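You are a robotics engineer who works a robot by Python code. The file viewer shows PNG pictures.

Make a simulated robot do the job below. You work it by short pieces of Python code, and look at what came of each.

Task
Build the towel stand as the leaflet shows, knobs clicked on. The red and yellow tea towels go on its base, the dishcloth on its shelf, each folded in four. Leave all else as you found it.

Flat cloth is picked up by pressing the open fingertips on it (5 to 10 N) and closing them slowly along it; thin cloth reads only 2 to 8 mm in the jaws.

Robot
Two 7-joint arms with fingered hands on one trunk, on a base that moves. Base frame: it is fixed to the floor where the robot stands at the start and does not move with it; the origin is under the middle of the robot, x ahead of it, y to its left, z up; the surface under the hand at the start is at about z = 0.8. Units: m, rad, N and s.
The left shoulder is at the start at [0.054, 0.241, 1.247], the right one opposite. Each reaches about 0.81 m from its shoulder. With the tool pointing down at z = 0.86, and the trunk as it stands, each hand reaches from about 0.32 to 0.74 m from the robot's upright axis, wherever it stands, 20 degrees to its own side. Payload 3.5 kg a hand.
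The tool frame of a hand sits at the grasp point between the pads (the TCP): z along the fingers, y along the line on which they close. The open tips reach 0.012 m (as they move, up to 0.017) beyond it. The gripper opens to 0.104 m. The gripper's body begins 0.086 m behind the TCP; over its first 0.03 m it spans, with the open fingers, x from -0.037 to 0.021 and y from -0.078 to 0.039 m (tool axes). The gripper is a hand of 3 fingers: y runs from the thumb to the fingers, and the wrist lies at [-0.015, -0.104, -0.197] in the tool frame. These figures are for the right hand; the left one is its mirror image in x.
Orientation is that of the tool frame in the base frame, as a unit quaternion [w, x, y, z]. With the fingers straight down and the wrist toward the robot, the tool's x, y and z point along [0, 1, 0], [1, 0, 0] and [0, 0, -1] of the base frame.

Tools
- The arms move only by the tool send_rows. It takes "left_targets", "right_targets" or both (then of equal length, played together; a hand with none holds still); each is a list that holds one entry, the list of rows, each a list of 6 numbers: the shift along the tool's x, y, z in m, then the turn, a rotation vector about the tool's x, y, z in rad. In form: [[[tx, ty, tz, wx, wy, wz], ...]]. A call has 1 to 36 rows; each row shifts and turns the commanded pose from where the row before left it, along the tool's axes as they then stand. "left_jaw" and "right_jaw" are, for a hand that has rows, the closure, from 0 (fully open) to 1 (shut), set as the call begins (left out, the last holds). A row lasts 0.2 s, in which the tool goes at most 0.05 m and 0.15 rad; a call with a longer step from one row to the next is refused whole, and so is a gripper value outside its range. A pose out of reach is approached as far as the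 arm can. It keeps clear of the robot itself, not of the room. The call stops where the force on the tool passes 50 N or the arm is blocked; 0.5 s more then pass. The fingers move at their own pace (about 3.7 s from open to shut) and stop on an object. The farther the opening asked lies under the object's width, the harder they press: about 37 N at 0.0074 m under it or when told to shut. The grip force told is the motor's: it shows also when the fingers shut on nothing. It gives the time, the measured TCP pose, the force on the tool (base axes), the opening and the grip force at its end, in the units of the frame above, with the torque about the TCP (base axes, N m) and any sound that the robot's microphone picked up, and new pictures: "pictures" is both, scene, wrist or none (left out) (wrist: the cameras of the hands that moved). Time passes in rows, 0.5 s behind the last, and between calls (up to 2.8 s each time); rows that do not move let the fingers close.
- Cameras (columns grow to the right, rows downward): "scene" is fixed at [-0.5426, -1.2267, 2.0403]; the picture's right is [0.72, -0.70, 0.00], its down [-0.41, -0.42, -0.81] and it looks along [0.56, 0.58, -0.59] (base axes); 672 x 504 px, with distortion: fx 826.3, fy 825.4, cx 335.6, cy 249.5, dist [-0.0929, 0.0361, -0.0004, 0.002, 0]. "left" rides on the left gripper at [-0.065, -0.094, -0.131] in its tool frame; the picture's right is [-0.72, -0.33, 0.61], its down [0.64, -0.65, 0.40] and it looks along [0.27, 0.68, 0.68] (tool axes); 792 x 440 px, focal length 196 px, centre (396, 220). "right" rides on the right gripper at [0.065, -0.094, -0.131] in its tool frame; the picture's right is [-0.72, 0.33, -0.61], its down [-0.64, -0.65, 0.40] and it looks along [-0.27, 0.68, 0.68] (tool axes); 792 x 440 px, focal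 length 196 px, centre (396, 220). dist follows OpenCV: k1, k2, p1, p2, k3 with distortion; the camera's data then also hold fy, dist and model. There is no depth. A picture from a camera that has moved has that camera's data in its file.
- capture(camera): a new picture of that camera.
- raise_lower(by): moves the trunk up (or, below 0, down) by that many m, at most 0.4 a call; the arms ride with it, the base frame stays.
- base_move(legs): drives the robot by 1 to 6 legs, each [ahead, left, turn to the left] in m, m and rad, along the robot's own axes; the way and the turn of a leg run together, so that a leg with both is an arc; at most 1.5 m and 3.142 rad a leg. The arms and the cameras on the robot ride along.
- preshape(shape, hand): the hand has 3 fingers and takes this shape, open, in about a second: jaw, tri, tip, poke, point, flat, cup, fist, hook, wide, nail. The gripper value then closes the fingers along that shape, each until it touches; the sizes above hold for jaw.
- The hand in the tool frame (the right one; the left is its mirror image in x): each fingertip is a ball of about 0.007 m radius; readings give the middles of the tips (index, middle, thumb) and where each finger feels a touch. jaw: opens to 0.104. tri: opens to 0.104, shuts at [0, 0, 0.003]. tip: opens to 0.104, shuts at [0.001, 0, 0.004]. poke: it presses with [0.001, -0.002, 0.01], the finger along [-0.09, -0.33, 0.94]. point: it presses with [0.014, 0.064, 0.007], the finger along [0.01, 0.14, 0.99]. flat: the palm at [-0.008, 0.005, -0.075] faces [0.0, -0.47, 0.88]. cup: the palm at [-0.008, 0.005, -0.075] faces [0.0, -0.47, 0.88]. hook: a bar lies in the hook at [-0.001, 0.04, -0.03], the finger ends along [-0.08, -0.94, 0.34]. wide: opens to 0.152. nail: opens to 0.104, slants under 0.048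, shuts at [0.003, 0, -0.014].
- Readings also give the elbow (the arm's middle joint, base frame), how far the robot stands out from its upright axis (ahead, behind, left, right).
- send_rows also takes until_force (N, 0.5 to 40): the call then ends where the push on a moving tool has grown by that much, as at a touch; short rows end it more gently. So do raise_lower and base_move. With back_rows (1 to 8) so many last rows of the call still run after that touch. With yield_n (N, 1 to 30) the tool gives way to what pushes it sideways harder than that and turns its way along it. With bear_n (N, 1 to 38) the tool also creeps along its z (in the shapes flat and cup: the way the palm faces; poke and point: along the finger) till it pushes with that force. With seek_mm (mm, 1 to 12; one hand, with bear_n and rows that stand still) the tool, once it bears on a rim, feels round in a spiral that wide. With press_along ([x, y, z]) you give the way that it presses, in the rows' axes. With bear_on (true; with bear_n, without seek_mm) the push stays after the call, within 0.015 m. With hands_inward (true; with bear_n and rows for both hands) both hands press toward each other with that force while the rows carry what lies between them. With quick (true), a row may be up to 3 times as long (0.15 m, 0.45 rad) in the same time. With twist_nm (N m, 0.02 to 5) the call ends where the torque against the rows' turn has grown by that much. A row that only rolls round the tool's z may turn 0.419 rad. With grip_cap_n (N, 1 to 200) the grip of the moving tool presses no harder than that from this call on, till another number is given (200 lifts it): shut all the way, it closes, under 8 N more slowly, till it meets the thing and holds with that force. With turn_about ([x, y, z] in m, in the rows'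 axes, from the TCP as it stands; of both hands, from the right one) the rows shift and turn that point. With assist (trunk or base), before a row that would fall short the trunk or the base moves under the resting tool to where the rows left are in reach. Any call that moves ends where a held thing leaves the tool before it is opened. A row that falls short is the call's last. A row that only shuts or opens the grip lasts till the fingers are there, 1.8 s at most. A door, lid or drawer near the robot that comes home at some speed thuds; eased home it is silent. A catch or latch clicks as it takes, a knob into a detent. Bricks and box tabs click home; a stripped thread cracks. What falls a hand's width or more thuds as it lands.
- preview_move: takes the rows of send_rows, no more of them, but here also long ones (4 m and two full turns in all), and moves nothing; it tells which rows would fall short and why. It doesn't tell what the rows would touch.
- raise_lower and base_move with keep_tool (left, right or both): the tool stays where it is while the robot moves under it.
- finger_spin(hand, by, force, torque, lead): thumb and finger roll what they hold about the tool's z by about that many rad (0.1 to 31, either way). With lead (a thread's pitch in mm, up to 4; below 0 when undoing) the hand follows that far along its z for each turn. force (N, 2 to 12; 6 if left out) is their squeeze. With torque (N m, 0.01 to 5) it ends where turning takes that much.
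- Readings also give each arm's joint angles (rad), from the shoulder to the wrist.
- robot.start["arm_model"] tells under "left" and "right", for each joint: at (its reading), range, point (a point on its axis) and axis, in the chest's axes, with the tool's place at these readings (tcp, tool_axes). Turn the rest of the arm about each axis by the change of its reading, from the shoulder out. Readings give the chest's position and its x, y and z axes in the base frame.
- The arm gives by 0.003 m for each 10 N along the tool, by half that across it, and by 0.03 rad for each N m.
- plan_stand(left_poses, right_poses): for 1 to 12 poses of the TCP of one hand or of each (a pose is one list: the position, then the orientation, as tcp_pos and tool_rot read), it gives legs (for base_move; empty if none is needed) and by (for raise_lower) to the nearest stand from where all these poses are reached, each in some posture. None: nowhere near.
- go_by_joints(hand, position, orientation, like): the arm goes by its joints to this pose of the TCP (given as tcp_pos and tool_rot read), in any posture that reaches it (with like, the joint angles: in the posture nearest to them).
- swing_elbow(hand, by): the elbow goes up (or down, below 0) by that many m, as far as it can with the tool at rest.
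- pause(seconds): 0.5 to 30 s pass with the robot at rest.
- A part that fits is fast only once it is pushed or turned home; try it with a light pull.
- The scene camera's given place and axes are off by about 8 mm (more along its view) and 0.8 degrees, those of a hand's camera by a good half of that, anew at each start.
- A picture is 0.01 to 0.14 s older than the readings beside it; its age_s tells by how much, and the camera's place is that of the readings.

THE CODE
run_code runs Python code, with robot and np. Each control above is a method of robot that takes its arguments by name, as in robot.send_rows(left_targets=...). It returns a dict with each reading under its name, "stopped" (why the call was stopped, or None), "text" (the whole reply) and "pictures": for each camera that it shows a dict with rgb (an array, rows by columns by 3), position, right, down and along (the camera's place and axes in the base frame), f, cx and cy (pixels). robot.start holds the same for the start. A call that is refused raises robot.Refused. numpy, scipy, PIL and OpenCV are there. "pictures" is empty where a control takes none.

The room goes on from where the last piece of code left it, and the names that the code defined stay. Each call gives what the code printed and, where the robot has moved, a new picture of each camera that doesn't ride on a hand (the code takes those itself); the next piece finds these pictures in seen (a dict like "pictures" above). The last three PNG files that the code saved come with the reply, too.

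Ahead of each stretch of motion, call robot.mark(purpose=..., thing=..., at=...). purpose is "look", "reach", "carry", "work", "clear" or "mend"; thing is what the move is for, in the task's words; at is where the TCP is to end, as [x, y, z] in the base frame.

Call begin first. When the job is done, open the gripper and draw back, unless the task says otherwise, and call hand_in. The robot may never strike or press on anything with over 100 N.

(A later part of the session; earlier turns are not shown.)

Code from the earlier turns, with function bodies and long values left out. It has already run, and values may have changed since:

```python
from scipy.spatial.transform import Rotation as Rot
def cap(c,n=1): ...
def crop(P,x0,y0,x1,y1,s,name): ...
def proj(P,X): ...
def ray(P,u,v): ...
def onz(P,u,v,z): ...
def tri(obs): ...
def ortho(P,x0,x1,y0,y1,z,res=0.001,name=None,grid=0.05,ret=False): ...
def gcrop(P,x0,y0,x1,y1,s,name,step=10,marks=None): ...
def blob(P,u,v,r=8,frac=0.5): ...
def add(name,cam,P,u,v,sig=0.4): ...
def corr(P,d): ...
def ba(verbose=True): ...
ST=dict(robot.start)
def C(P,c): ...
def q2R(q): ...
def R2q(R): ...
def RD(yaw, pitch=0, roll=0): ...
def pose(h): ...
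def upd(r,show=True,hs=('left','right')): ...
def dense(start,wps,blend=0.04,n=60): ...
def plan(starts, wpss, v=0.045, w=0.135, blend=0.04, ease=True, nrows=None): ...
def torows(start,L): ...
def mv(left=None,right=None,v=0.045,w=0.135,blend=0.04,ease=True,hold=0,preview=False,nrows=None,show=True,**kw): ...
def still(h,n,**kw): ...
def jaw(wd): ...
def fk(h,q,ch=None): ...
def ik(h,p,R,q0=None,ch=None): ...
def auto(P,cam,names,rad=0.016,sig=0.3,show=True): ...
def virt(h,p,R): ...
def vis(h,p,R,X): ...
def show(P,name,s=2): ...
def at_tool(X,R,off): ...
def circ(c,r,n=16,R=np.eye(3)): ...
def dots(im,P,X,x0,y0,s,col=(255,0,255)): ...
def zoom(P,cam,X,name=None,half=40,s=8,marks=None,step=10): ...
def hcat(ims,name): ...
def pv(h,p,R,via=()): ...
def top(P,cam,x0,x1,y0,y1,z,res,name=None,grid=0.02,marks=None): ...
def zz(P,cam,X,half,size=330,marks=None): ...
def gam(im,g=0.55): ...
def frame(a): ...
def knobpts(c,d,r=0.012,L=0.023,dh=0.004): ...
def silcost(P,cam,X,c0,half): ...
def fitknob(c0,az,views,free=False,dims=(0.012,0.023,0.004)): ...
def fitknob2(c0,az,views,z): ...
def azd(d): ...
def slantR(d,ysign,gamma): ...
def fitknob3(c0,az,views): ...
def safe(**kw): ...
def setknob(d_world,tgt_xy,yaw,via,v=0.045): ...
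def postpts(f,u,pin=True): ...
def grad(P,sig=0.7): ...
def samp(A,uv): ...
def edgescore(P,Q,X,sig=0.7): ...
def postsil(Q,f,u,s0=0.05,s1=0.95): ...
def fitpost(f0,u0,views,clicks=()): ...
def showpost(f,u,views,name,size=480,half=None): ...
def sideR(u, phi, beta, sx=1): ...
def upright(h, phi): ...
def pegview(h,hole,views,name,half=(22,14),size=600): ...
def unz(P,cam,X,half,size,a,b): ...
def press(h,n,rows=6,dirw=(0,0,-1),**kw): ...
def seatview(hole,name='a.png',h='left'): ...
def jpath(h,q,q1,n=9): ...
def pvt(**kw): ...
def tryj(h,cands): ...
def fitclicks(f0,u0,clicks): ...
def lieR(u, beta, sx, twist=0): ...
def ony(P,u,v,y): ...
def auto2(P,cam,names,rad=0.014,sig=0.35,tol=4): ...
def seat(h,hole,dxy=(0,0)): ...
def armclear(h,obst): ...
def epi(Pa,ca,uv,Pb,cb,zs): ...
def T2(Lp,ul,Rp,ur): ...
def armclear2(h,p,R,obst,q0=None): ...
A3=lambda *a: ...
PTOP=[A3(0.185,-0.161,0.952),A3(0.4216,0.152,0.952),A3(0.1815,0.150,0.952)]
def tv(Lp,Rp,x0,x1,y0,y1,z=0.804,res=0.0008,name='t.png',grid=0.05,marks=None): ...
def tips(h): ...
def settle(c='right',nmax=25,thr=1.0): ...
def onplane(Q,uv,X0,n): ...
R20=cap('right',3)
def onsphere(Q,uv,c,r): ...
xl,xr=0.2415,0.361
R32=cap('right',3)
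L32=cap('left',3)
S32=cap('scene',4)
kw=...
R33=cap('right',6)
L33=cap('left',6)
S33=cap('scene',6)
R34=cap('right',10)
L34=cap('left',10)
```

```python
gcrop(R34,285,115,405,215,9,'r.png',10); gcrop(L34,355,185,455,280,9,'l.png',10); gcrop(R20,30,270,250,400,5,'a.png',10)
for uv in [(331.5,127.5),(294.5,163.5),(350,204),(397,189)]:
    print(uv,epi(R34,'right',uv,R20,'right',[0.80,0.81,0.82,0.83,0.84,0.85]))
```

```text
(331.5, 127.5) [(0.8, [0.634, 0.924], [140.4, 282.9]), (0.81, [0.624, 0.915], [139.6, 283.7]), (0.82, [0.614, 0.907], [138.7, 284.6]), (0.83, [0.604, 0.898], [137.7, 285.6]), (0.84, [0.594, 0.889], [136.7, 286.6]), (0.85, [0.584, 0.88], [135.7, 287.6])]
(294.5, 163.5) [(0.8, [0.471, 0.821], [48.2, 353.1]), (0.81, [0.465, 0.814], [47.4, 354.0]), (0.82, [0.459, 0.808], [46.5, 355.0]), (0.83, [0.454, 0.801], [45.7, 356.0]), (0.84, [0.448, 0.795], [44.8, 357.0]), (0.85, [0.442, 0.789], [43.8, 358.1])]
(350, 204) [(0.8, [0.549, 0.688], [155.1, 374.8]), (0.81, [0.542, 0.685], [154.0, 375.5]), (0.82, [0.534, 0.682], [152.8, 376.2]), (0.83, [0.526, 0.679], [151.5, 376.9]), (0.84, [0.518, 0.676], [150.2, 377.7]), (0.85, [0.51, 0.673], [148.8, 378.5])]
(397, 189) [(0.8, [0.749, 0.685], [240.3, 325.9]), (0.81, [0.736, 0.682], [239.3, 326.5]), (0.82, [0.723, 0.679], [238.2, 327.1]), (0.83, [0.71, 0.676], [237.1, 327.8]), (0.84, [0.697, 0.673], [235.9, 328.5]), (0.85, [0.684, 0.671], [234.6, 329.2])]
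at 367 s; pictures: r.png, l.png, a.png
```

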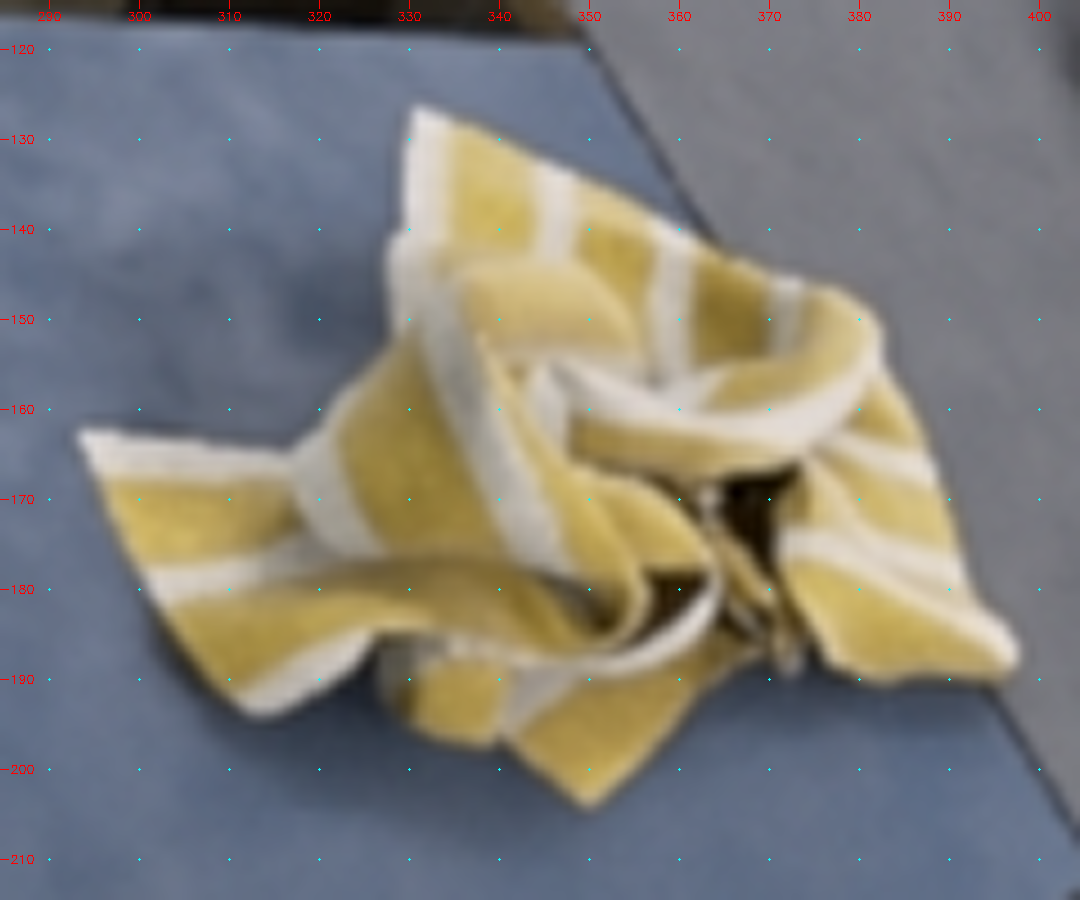

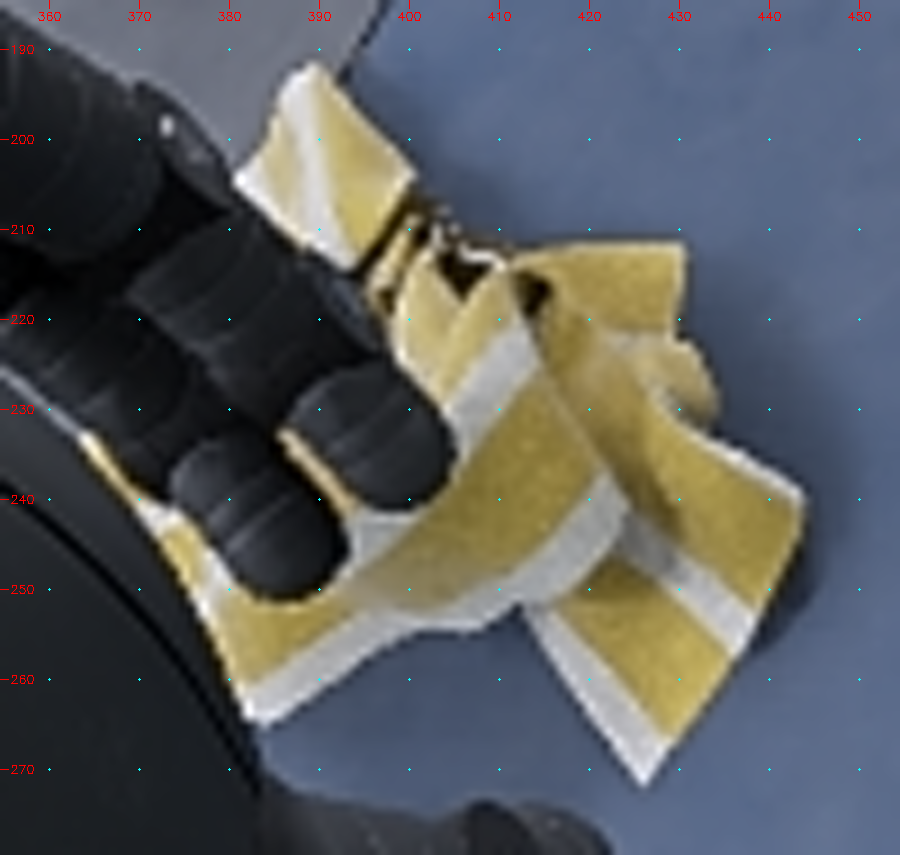

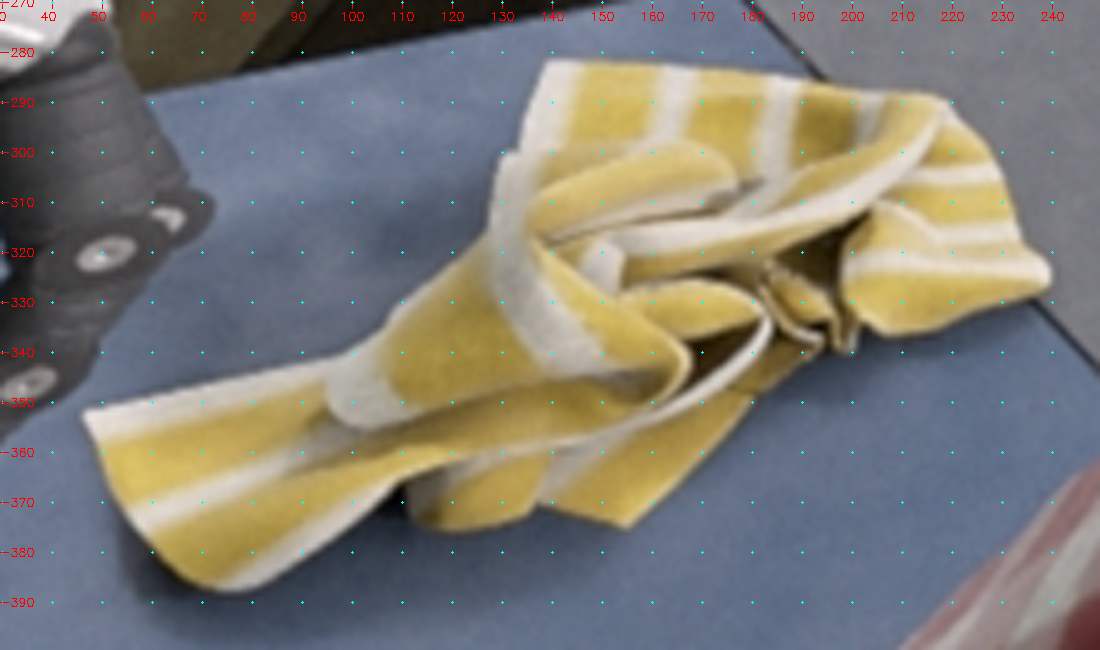

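```python
g=A3(0.4875,0.7935,0.819)
robot.mark(purpose="reach",thing="yellow tea towel",at=g.tolist())
r=safe(left=[(g+[-0.005,0,0.06],RD(-15))],left_jaw=jaw(0.021),grip_cap_n=25)
L35=cap('left',6); R35=cap('right',6); print(np.round(tips('left'),3))
tv(L35,R35,0.43,0.58,0.70,0.86,z=0.803,res=0.0003,grid=0.02,marks=[g+RD(-15)@np.array(t) for t in ST['left_fingertips']])
```

```text
t 368.7 stopped: None
  left [0.4823 0.7952 0.8785] yaw -15.0 z [-0. -0. -1.] F [0.8, 0.7, -0.8] w 0.0209 g 0.0
  | left joints allow a turn about the tool's z of: [1.396, -1.745]
[[0.497 0.785 0.874]
 [0.503 0.801 0.874]
 [0.465 0.801 0.875]]
at 369 s; pictures: scene, t.png
```

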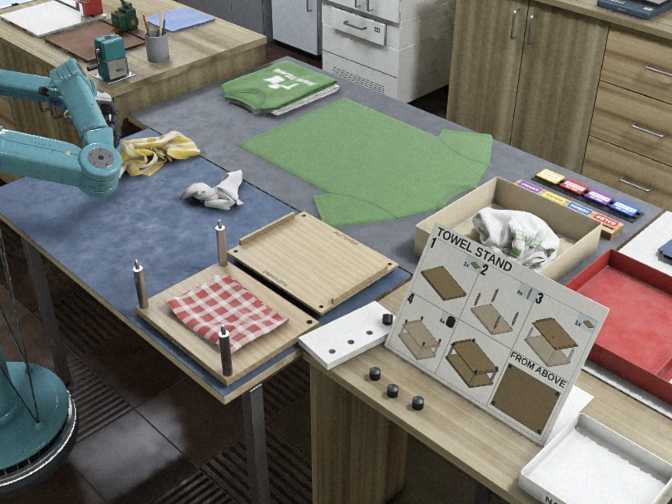

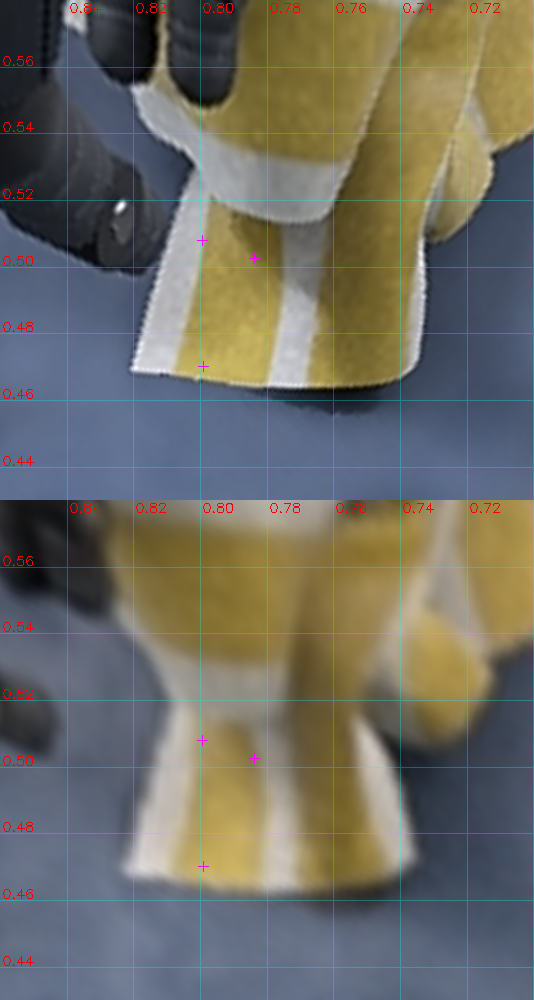

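```python
r=safe(left=[(A3(0.490,0.7955,0.818),RD(-15))],v=0.03,left_jaw=jaw(0.018))
r=press('left',7,rows=4)
r=press('left',7,rows=4,left_jaw=1.0)
print(ST['left_fingertips'])
L36=cap('left',4); R36=cap('right',4); gcrop(L36,330,190,490,340,6,'l.png',10); zoom(R36,'right',pose('left')[0],'r.png',50,9)
```

```text
t 370.0 stopped: None
  left [0.4892 0.795  0.8184] yaw -15.0 z [-0. -0. -1.] F [1.1, 0.2, -1.0] w 0.0167 g 0.1
  | left joints allow a turn about the tool's z of: [0.349, -1.396]
t 371.0 stopped: None
  left [0.4914 0.7946 0.8126] yaw -15.0 z [ 0.01 -0.01 -1.  ] F [0.2, 1.6, 8.0] w 0.0167 g 0.1
  | left_mean force: [1.08, 0.88, 2.04] | right_mean force: [-0.88, 0.12, 0.02] | left joints allow a turn about the tool's z of: [0.349, -1.396]
t 373.1 stopped: None
  left [0.4913 0.7943 0.8119] yaw -15.0 z [ 0. -0. -1.] F [1.3, 0.6, 6.1] w 0.0 g 24.8
  | left_mean force: [1.18, 0.43, 5.92] | right_mean force: [-0.86, 0.1, 0.01] | left joints allow a turn about the tool's z of: [0.349, -1.396]
[[-0.0075, -0.0011, 0.0032], [0.0111, -0.0004, 0.004], [0.0023, 0.0021, 0.0012]]
at 376 s; pictures: scene, l.png, r.png
```

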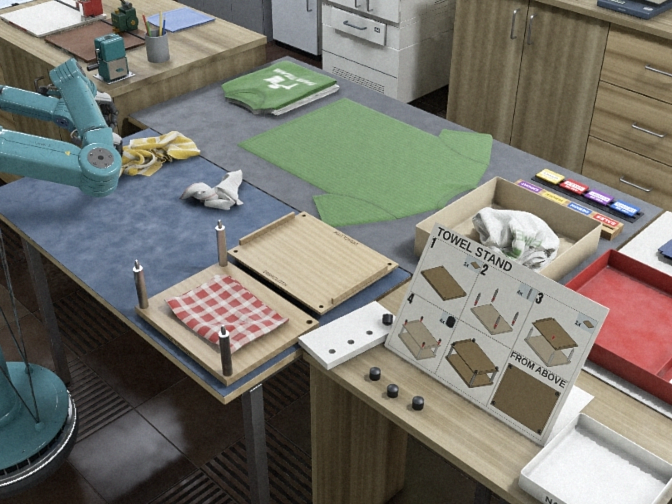

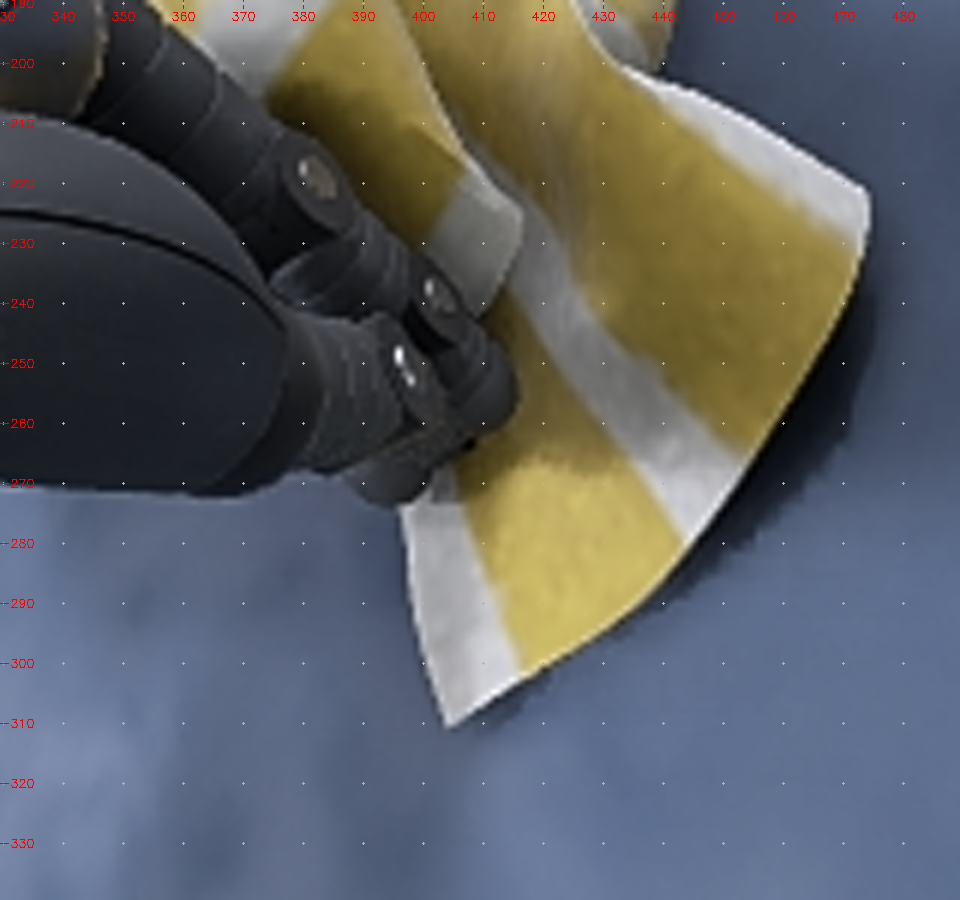

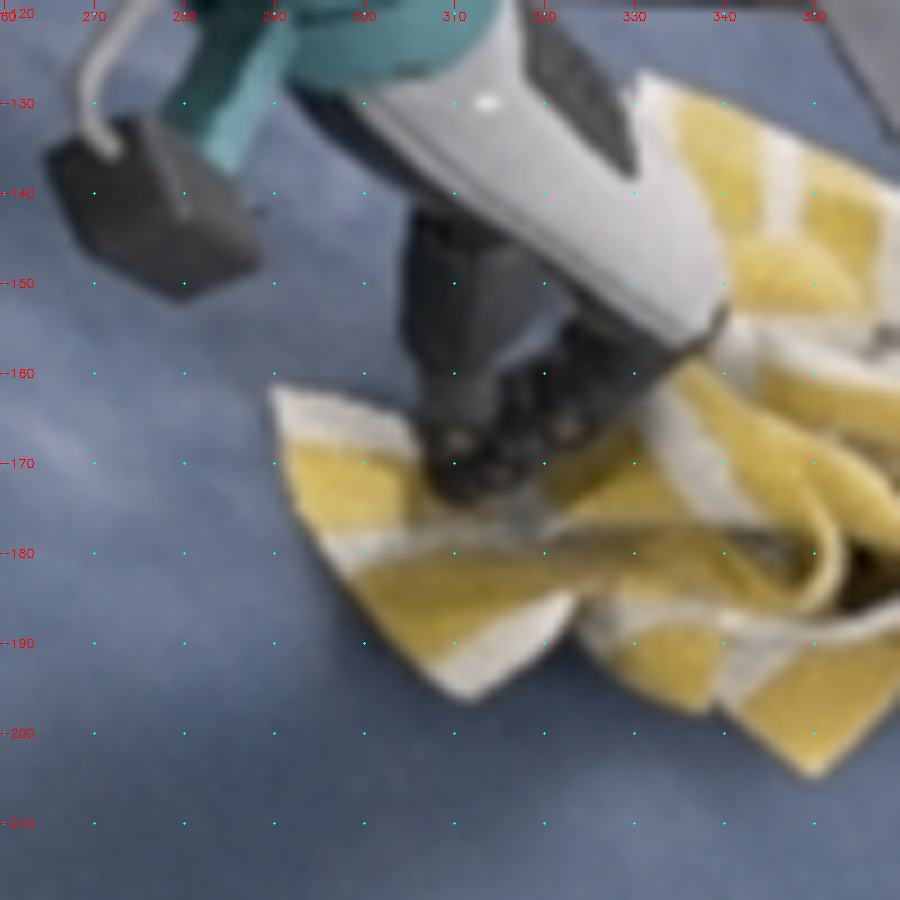

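```python
Q=C(L36,'left'); c1=onz(Q,404,310,0.803); c2=onz(Q,430,294,0.803); c3=onz(Q,397,275,0.803); print(c1,c2,c3)
robot.mark(purpose="mend",thing="yellow tea towel",at=[0.486,0.798,0.812])
r=mv(left=[(A3(0.486,0.798,0.822),RD(-15,5))],left_jaw=jaw(0.026),nrows=3,hold=3)
L37=cap('left',4); print(ST['left_fingertips'],np.round(tips('left'),4))
top(L37,'left',0.43,0.58,0.70,0.86,0.803,0.0002,'t.png',0.02,tips('left'))
```

```text
[0.46176845 0.82265229 0.803     ] [0.4535501  0.79733234 0.803     ] [0.48900681 0.80954225 0.803     ]
t 377.8 stopped: None
  left [0.4842 0.7984 0.8185] yaw -15.1 z [ 0.08 -0.02 -1.  ] F [1.3, 0.2, -1.1] w 0.0273 g 0.1
  | left_mean force: [1.42, 0.55, -0.81] | right_mean force: [-0.71, 0.55, 0.14] | left joints allow a turn about the tool's z of: [0.524, -1.745]
[[-0.0052, 0.0201, 0.0047], [0.0111, 0.0197, 0.0033], [0.0003, -0.0218, 0.0029]] [[0.5026 0.7881 0.8155]
 [0.5063 0.804  0.8169]
 [0.4635 0.8043 0.8138]]
at 378 s; pictures: scene, t.png
```

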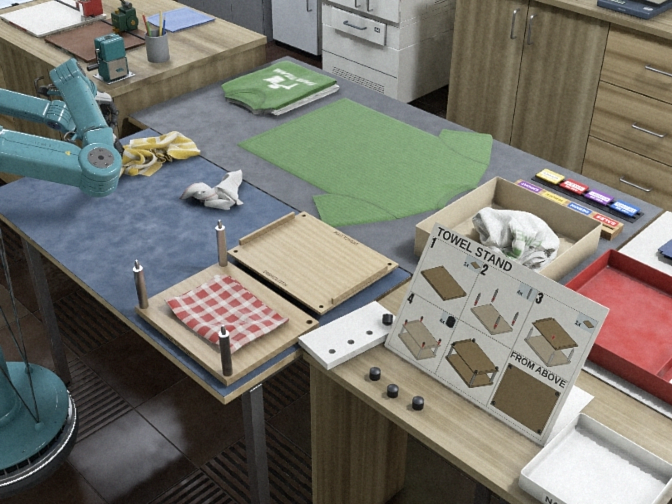

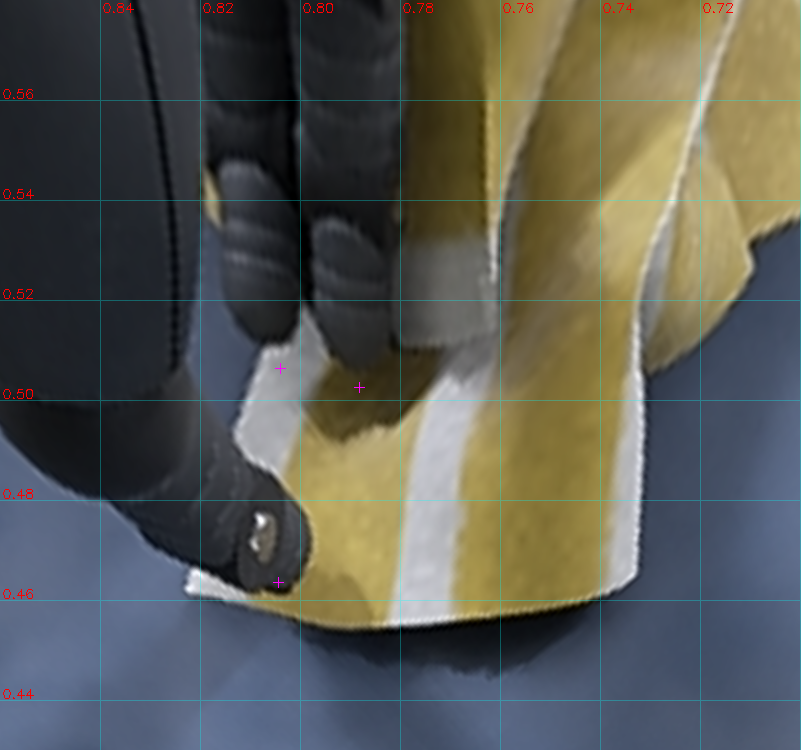

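```python
r=mv(left=[(A3(0.486,0.797,0.815),RD(-15,3.5))],nrows=1)
r=press('left',9,rows=4); print(r['text']); print(np.round(tips('left'),4))
```

```text
t 378.5 stopped: None
  left [0.4864 0.7968 0.8154] yaw -14.9 z [ 0.06 -0.02 -1.  ] F [1.5, 0.6, -1.3] w 0.0273 g 0.1
  | left joints allow a turn about the tool's z of: [0.349, -1.571]
t 379.8 stopped: None
  left [0.4871 0.7957 0.8106] yaw -15.0 z [ 0.06 -0.02 -1.  ] F [1.4, 0.5, 3.7] w 0.0227 g 3.3
  | left_mean force: [-0.28, 0.89, 6.59] | right_mean force: [-0.58, 0.09, 0.2] | left joints allow a turn about the tool's z of: [0.349, -1.571]
time: 379.8
left_tcp_pos: [0.4871, 0.7957, 0.8106]
left_tool_rot: [0.024, 0.793, 0.608, 0.017]
left_wrist_force: [1.4, 0.5, 3.7]
left_mean force: [-0.28, 0.89, 6.59]
left_ft_torque: [-0.11, 0.05, -0.07]
left_width: 0.0227
left_grip_force: 3.3
left_shape: jaw
left_fingertips: [[-0.0059, 0.0132, 0.0022], [0.0112, 0.0152, 0.0034], [-0.0013, -0.011, -0.0001]]
left_joint angles: [1.033, 0.469, -1.375, 1.335, 0.504, -0.806, 0.881]
left_elbow: [0.188, 1.029, 1.079]
right_tcp_pos: [0.3509, 0.5512, 1.0694]
right_tool_rot: [0.001, 0.539, 0.842, 0.001]
right_wrist_force: [-0.8, -0.4, 0.2]
right_mean force: [-0.58, 0.09, 0.2]
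right_ft_torque: [0.05, -0.09, -0.03]
right_width: 0.0359
right_grip_force: 0.0
right_shape: jaw
right_fingertips: [[0.0061, 0.0251, 0.0045], [-0.0104, 0.0248, 0.003], [-0.0003, -0.0264, 0.0027]]
right_joint angles: [1.183, 0.721, -0.913, 2.222, 0.955, -1.602, 0.792]
right_elbow: [0.18, 0.255, 1.144]
left joints allow a turn about the tool's z of: [0.349, -1.571]
trunk travel left (down, up): [-0.338, 0.416]
robot x, y, heading: [-0.0944, 0.6776, 0.004]
stands out: [0.64, 0.24, 0.42, 0.5]
chest position: [-0.0619, 0.6773, 1.2438]
chest axes: [[0.9951, 0.0011, -0.0989], [-0.0011, 1.0, 0.0001], [0.0989, 0.0001, 0.9951]]
[[0.4984 0.7865 0.8092]
 [0.5049 0.8025 0.8081]
 [0.4762 0.7973 0.8101]]
at 380 s; pictures: scene
```

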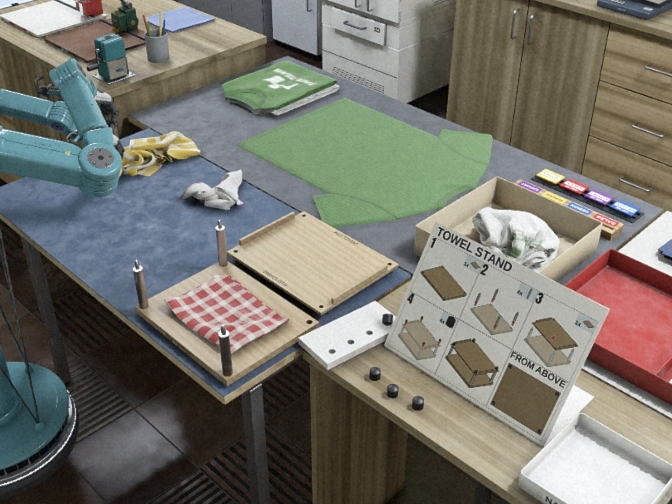

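```python
r=press('left',8,rows=4,left_jaw=1.0)
print(ST['left_fingertips'])
L36=cap('left',4); R36=cap('right',4); gcrop(L36,330,190,490,340,6,'l.png',10); zoom(R36,'right',pose('left')[0],'r.png',50,9)
```

```text
t 381.8 stopped: None
  left [0.4876 0.7953 0.8113] yaw -15.0 z [ 0.07 -0.02 -1.  ] F [1.3, 1.2, 9.5] w 0.0042 g 25.1
  | left_mean force: [0.6, -0.02, 8.6] | right_mean force: [-0.86, -0.3, 0.09] | left joints allow a turn about the tool's z of: [0.349, -1.571]
[[-0.0057, 0.0081, 0.003], [0.0103, 0.0042, 0.0016], [-0.001, -0.0042, 0.0009]]
at 382 s; pictures: scene, l.png, r.png
```

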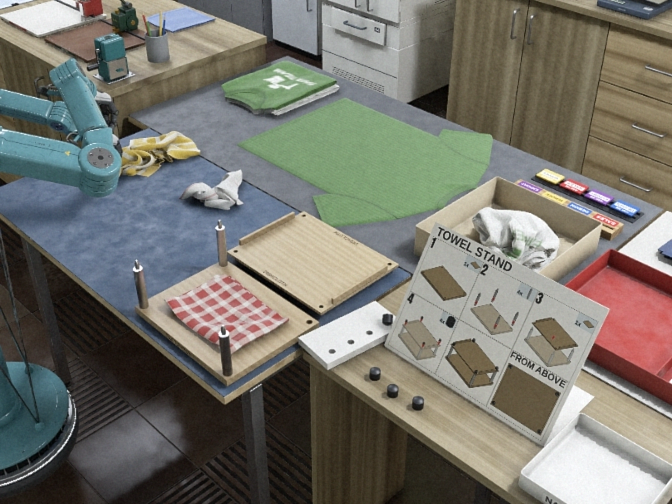

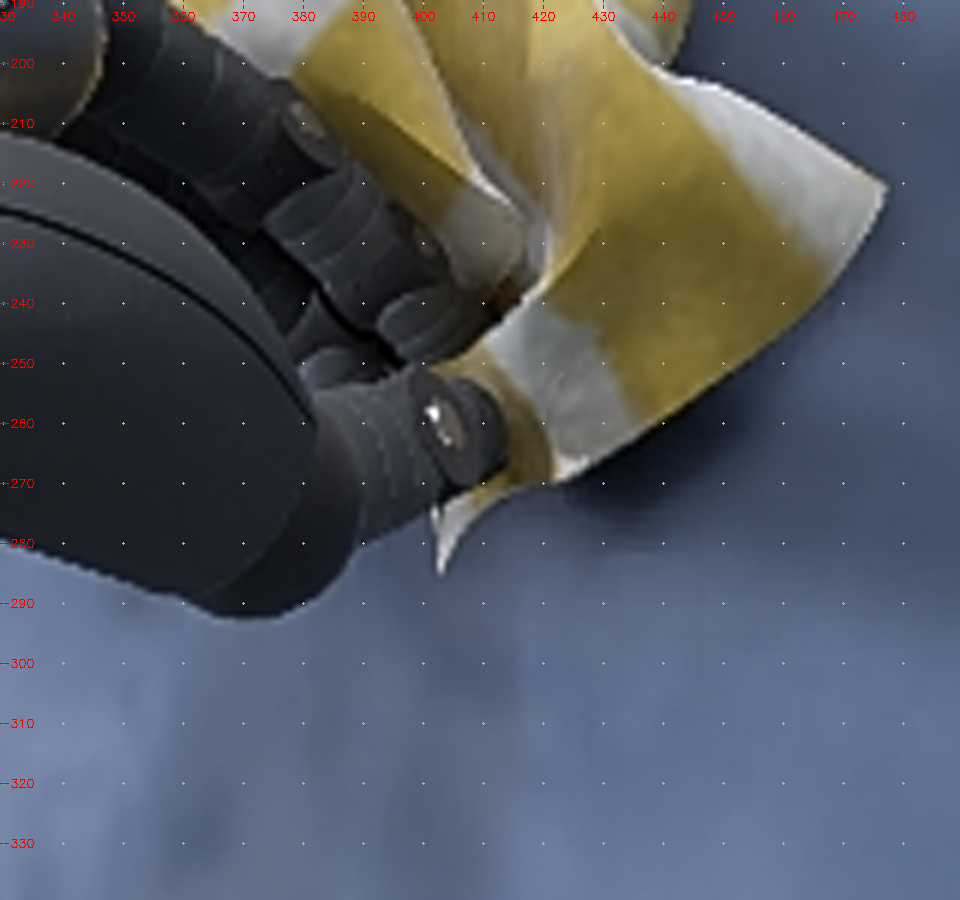

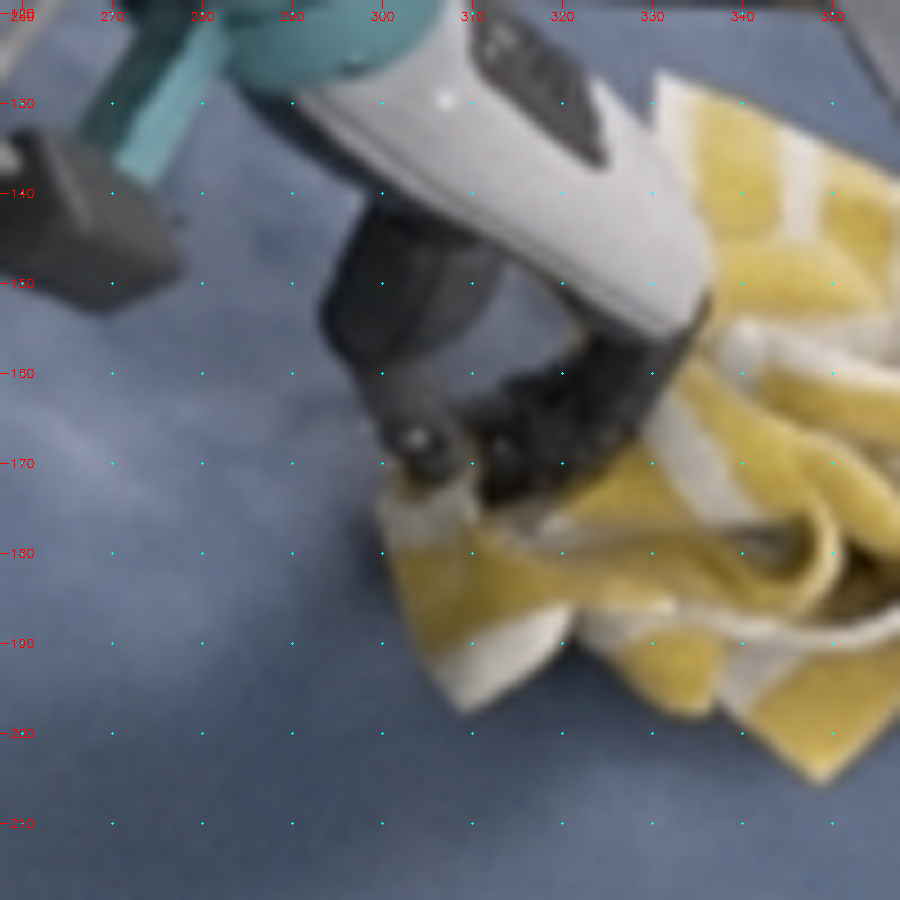

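```python
robot.mark(purpose="work",thing="yellow tea towel",at=[0.345,0.738,1.37])
kw=dict(left=[(A3(0.48,0.79,0.92),RD(-15,8)),(A3(0.42,0.76,1.18),RD(-40,30)),(A3(0.345,0.738,1.375),RD(-62,42))],
        right=[(A3(0.355,0.545,1.06),RD(25,0,5)),(A3(0.37,0.54,1.03),RD(22,0,25)),(A3(0.385,0.54,1.01),RD(20,0,42))],v=0.033)
print(pvt(**kw))
r=safe(**kw,right_jaw=jaw(0.042))
settle('right')
R38=cap('right',4); S38=cap('scene',4); L38=cap('left',3); show(R38,'r.png',1.6); show(L38,'l.png',1.6); gcrop(S38,0,0,240,260,4,'s.png',20)
print(ST['left_fingertips'],ST['left_joint angles'],ST['right_joint angles'])
```

```text
20: every row is in reach
t 386.3 stopped: None
  left [0.3479 0.7352 1.3706] yaw -61.8 z [ 0.31 -0.59 -0.75] F [-1.5, 1.0, -2.9] w 0.004 g 25.3
  right [0.3858 0.5401 1.0099] yaw 20.1 z [-0.23  0.63 -0.74] F [1.2, 2.3, -0.1] w 0.0411 g 0.1
  | left joints allow a turn about the tool's z of: [2.967, -3.316] | right joints allow a turn about the tool's z of: [2.967, -1.92]
settled after 12 t None 0
[[-0.0068, 0.0088, 0.0044], [0.0098, 0.004, 0.0006], [-0.002, -0.0048, 0.0008]] [1.71, 0.819, -0.852, 1.967, 1.686, -0.888, 0.211] [0.756, 0.846, -0.651, 1.847, 1.461, -0.986, 0.494]
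at 391 s; pictures: scene, r.png, l.png, s.png
```

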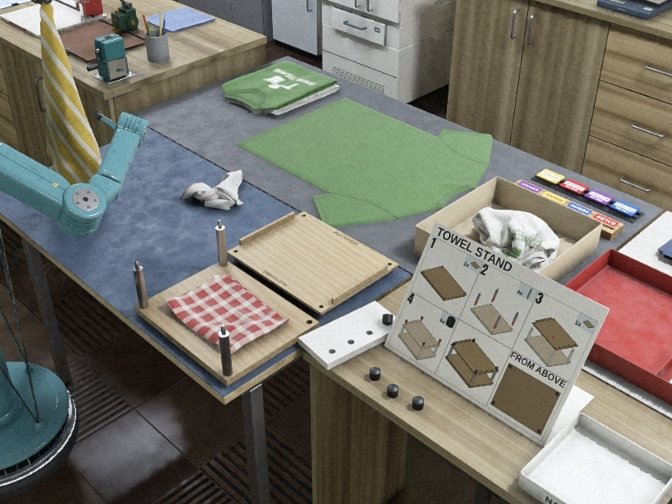

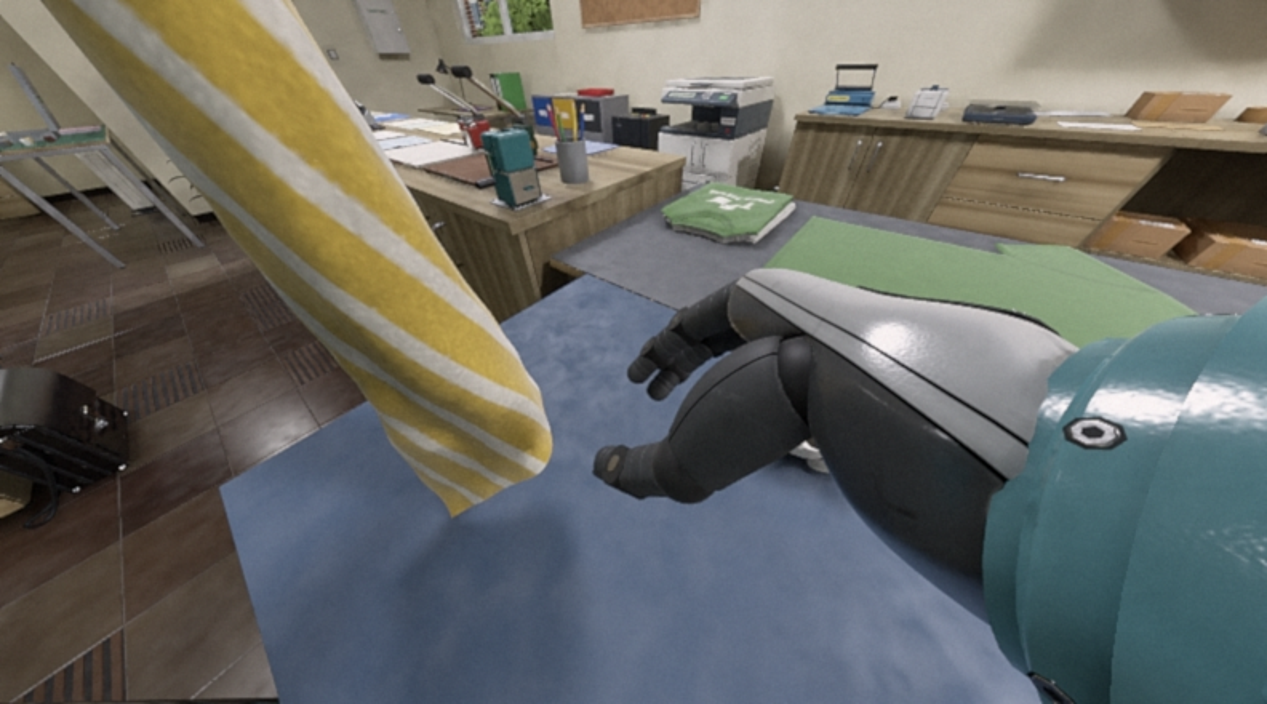

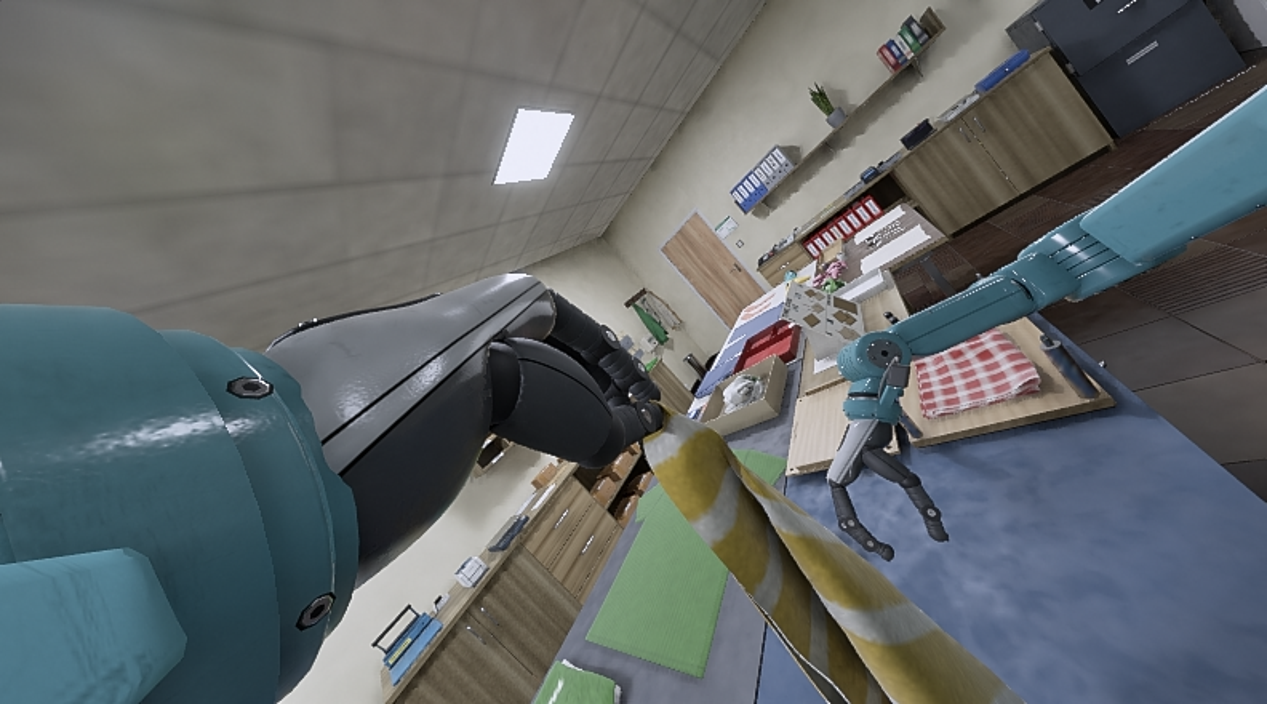

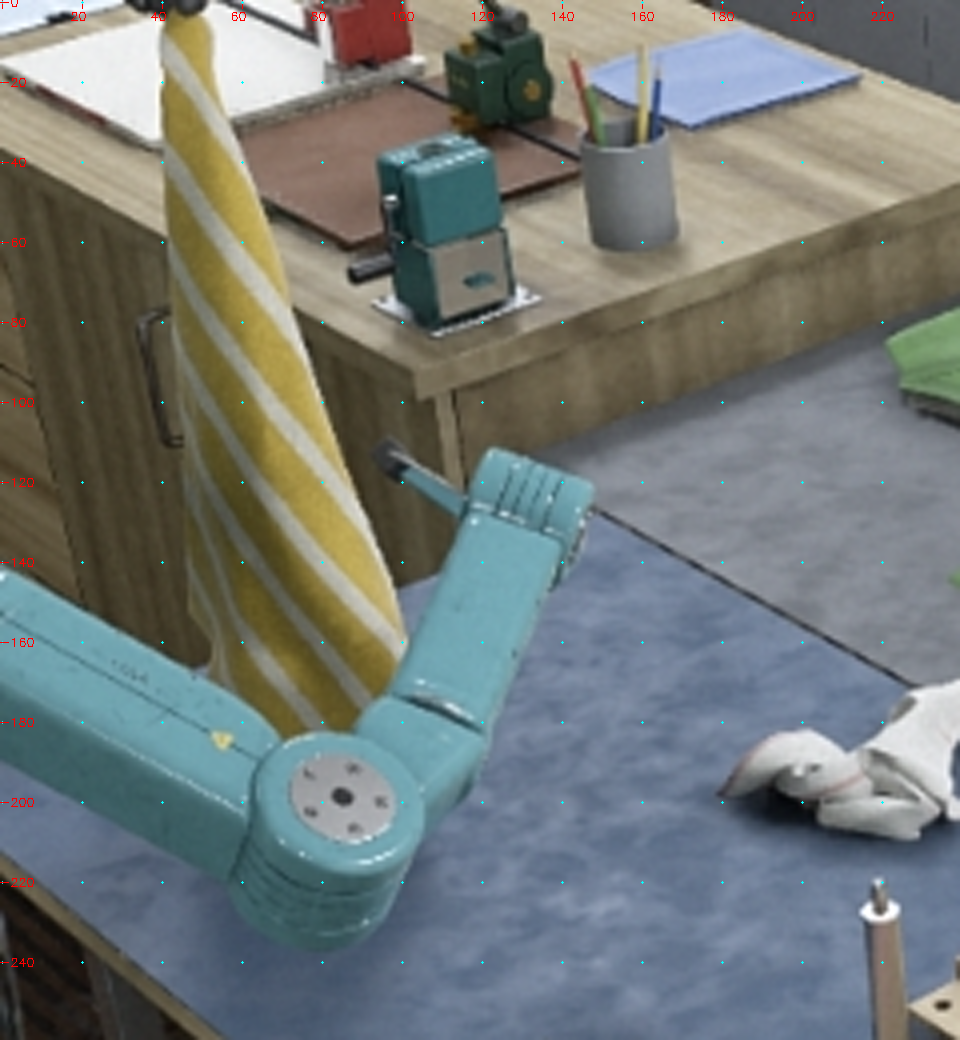

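```python
robot.mark(purpose="work",thing="yellow tea towel",at=[0.42,0.78,1.37])
kw=dict(left=[(A3(0.42,0.77,1.372),RD(-15,40)),(A3(0.42,0.78,1.372),RD(30,38))],v=0.03,w=0.1)
print(pvt(**kw))
r=safe(**kw)
settle('right')
R39=cap('right',4); S39=cap('scene',4); L39=cap('left',3); show(R39,'r.png',1.6); show(L39,'l.png',1.6); gcrop(S39,0,0,240,260,4,'s.png',20)
print(ST['left_fingertips'],ST['left_joint angles'],ST['right_joint angles'])
```

```text
18: every row is in reach
t 394.8 stopped: None
  left [0.4207 0.7805 1.3721] yaw 30.2 z [ 0.54  0.31 -0.79] F [0.8, -0.5, 0.2] w 0.0042 g 25.2
  | left joints allow a turn about the tool's z of: [2.967, -1.396]
settled after 8 t None 0
[[-0.0068, 0.0088, 0.0044], [0.0098, 0.0027, 0.0016], [-0.0019, -0.0046, 0.0006]] [2.347, 0.251, -1.58, 1.724, 0.934, -2.011, 1.634] [0.756, 0.846, -0.651, 1.848, 1.459, -0.986, 0.496]
at 398 s; pictures: scene, r.png, l.png, s.png
```

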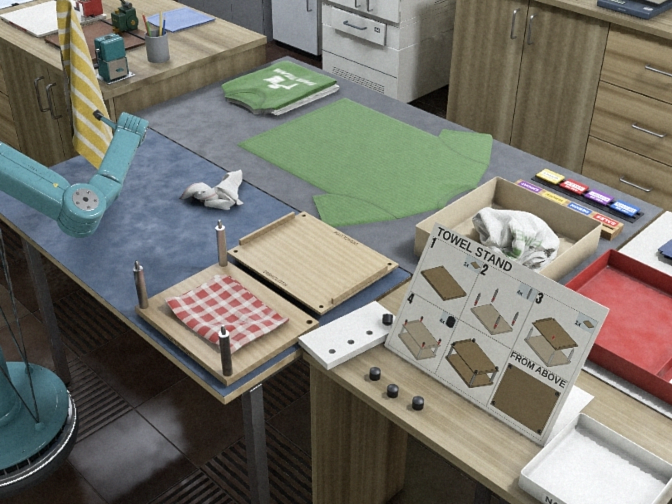

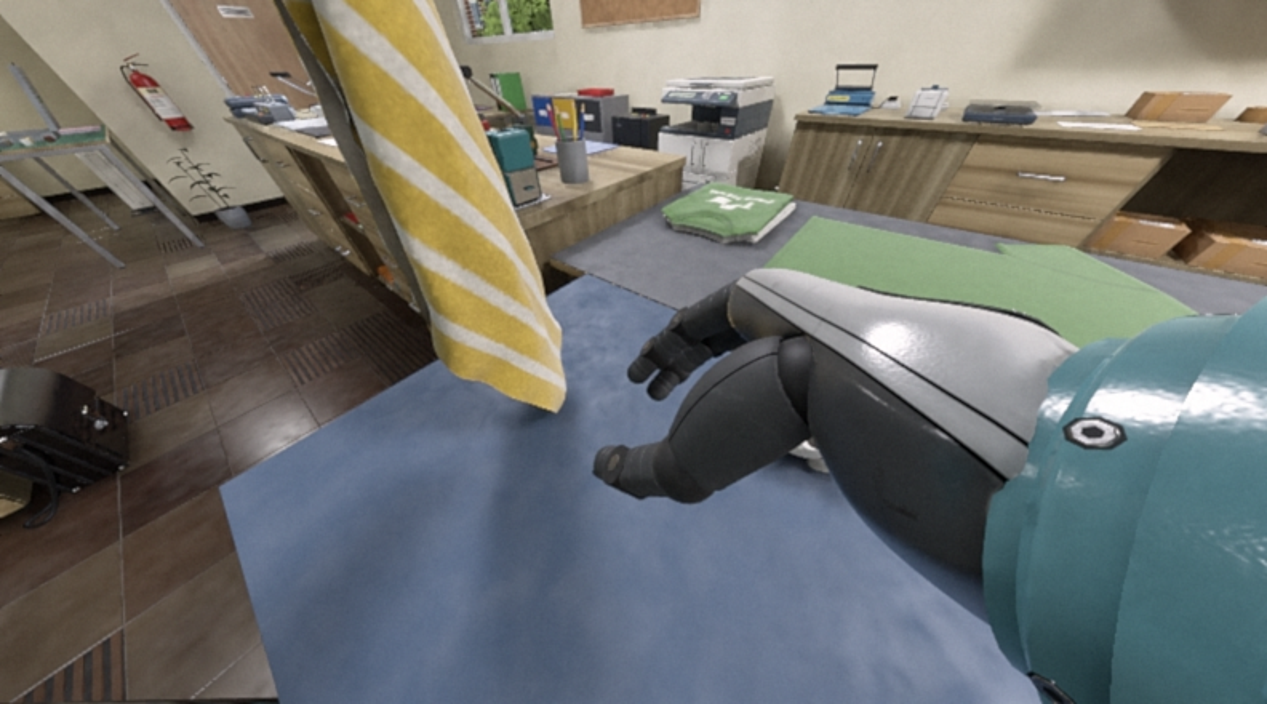

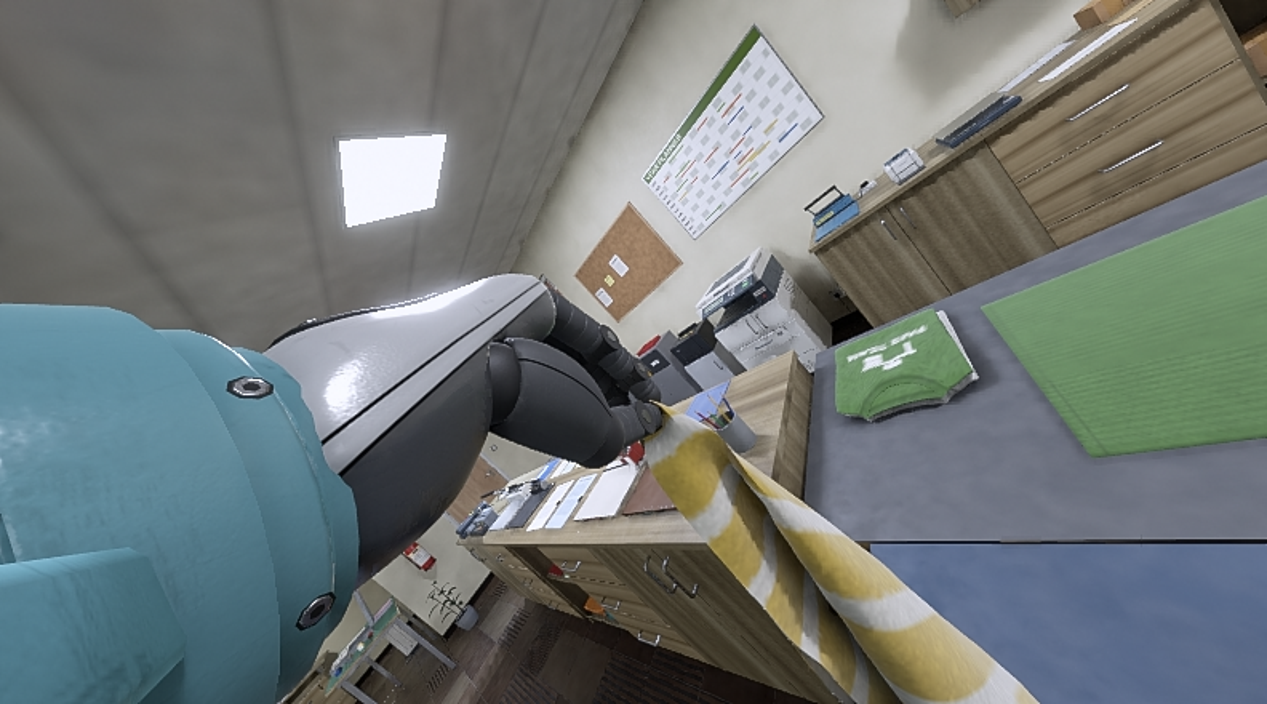

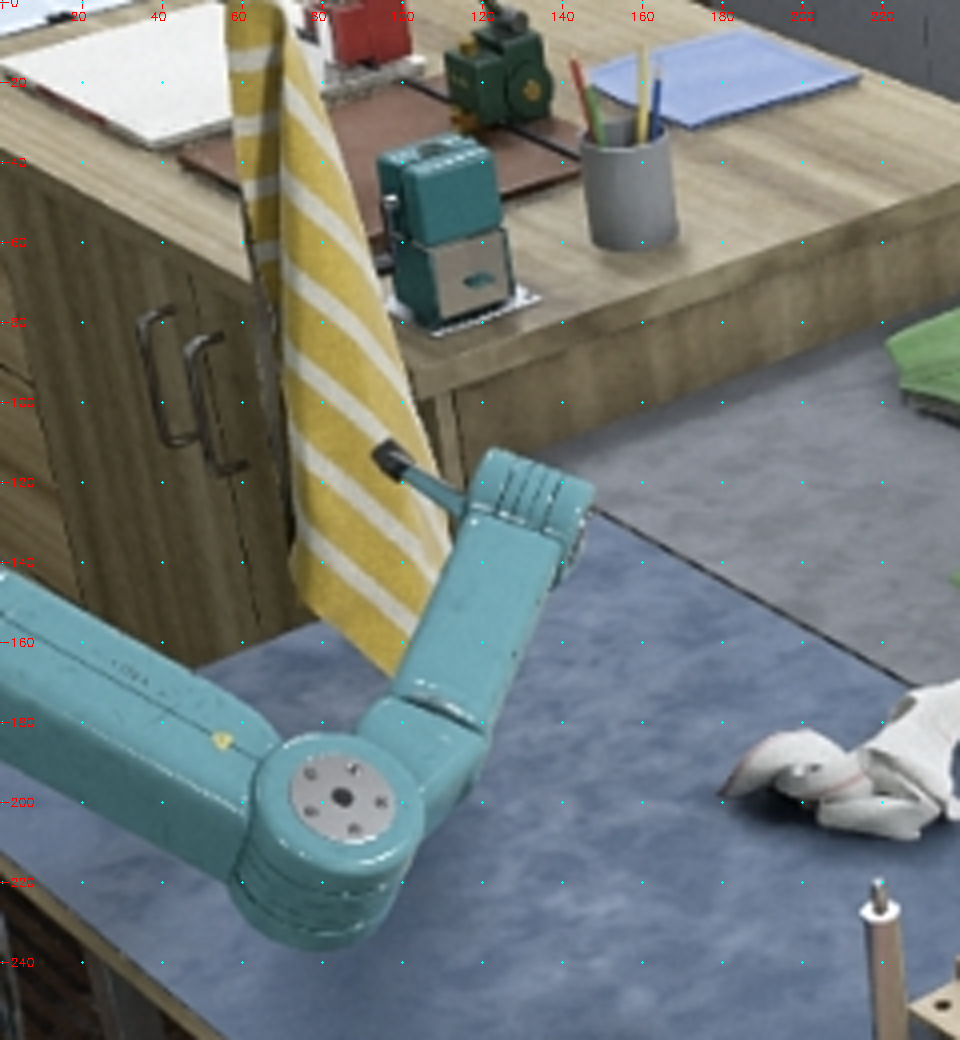

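```python
p,R=pose('left'); R2_=R@Rot.from_rotvec([0,0,-np.radians(72)]).as_matrix()
print(np.round(R2_,2))
kw=dict(left=[(A3(0.43,0.77,1.372),R2_)],right=[(A3(0.33,0.60,1.0),RD(-20,0,42))],v=0.03,w=0.1)
print(pvt(**kw))
print(onsphere(C(R39,'right'),(264,196),p,0.45))
```

```text
[[-0.8  -0.27  0.54]
 [-0.11  0.95  0.31]
 [-0.59  0.19 -0.79]]
15: every row is in reach
[array([0.296, 0.386, 1.195]), array([0.382, 0.862, 0.931])]
at 398 s; pictures: scene
```

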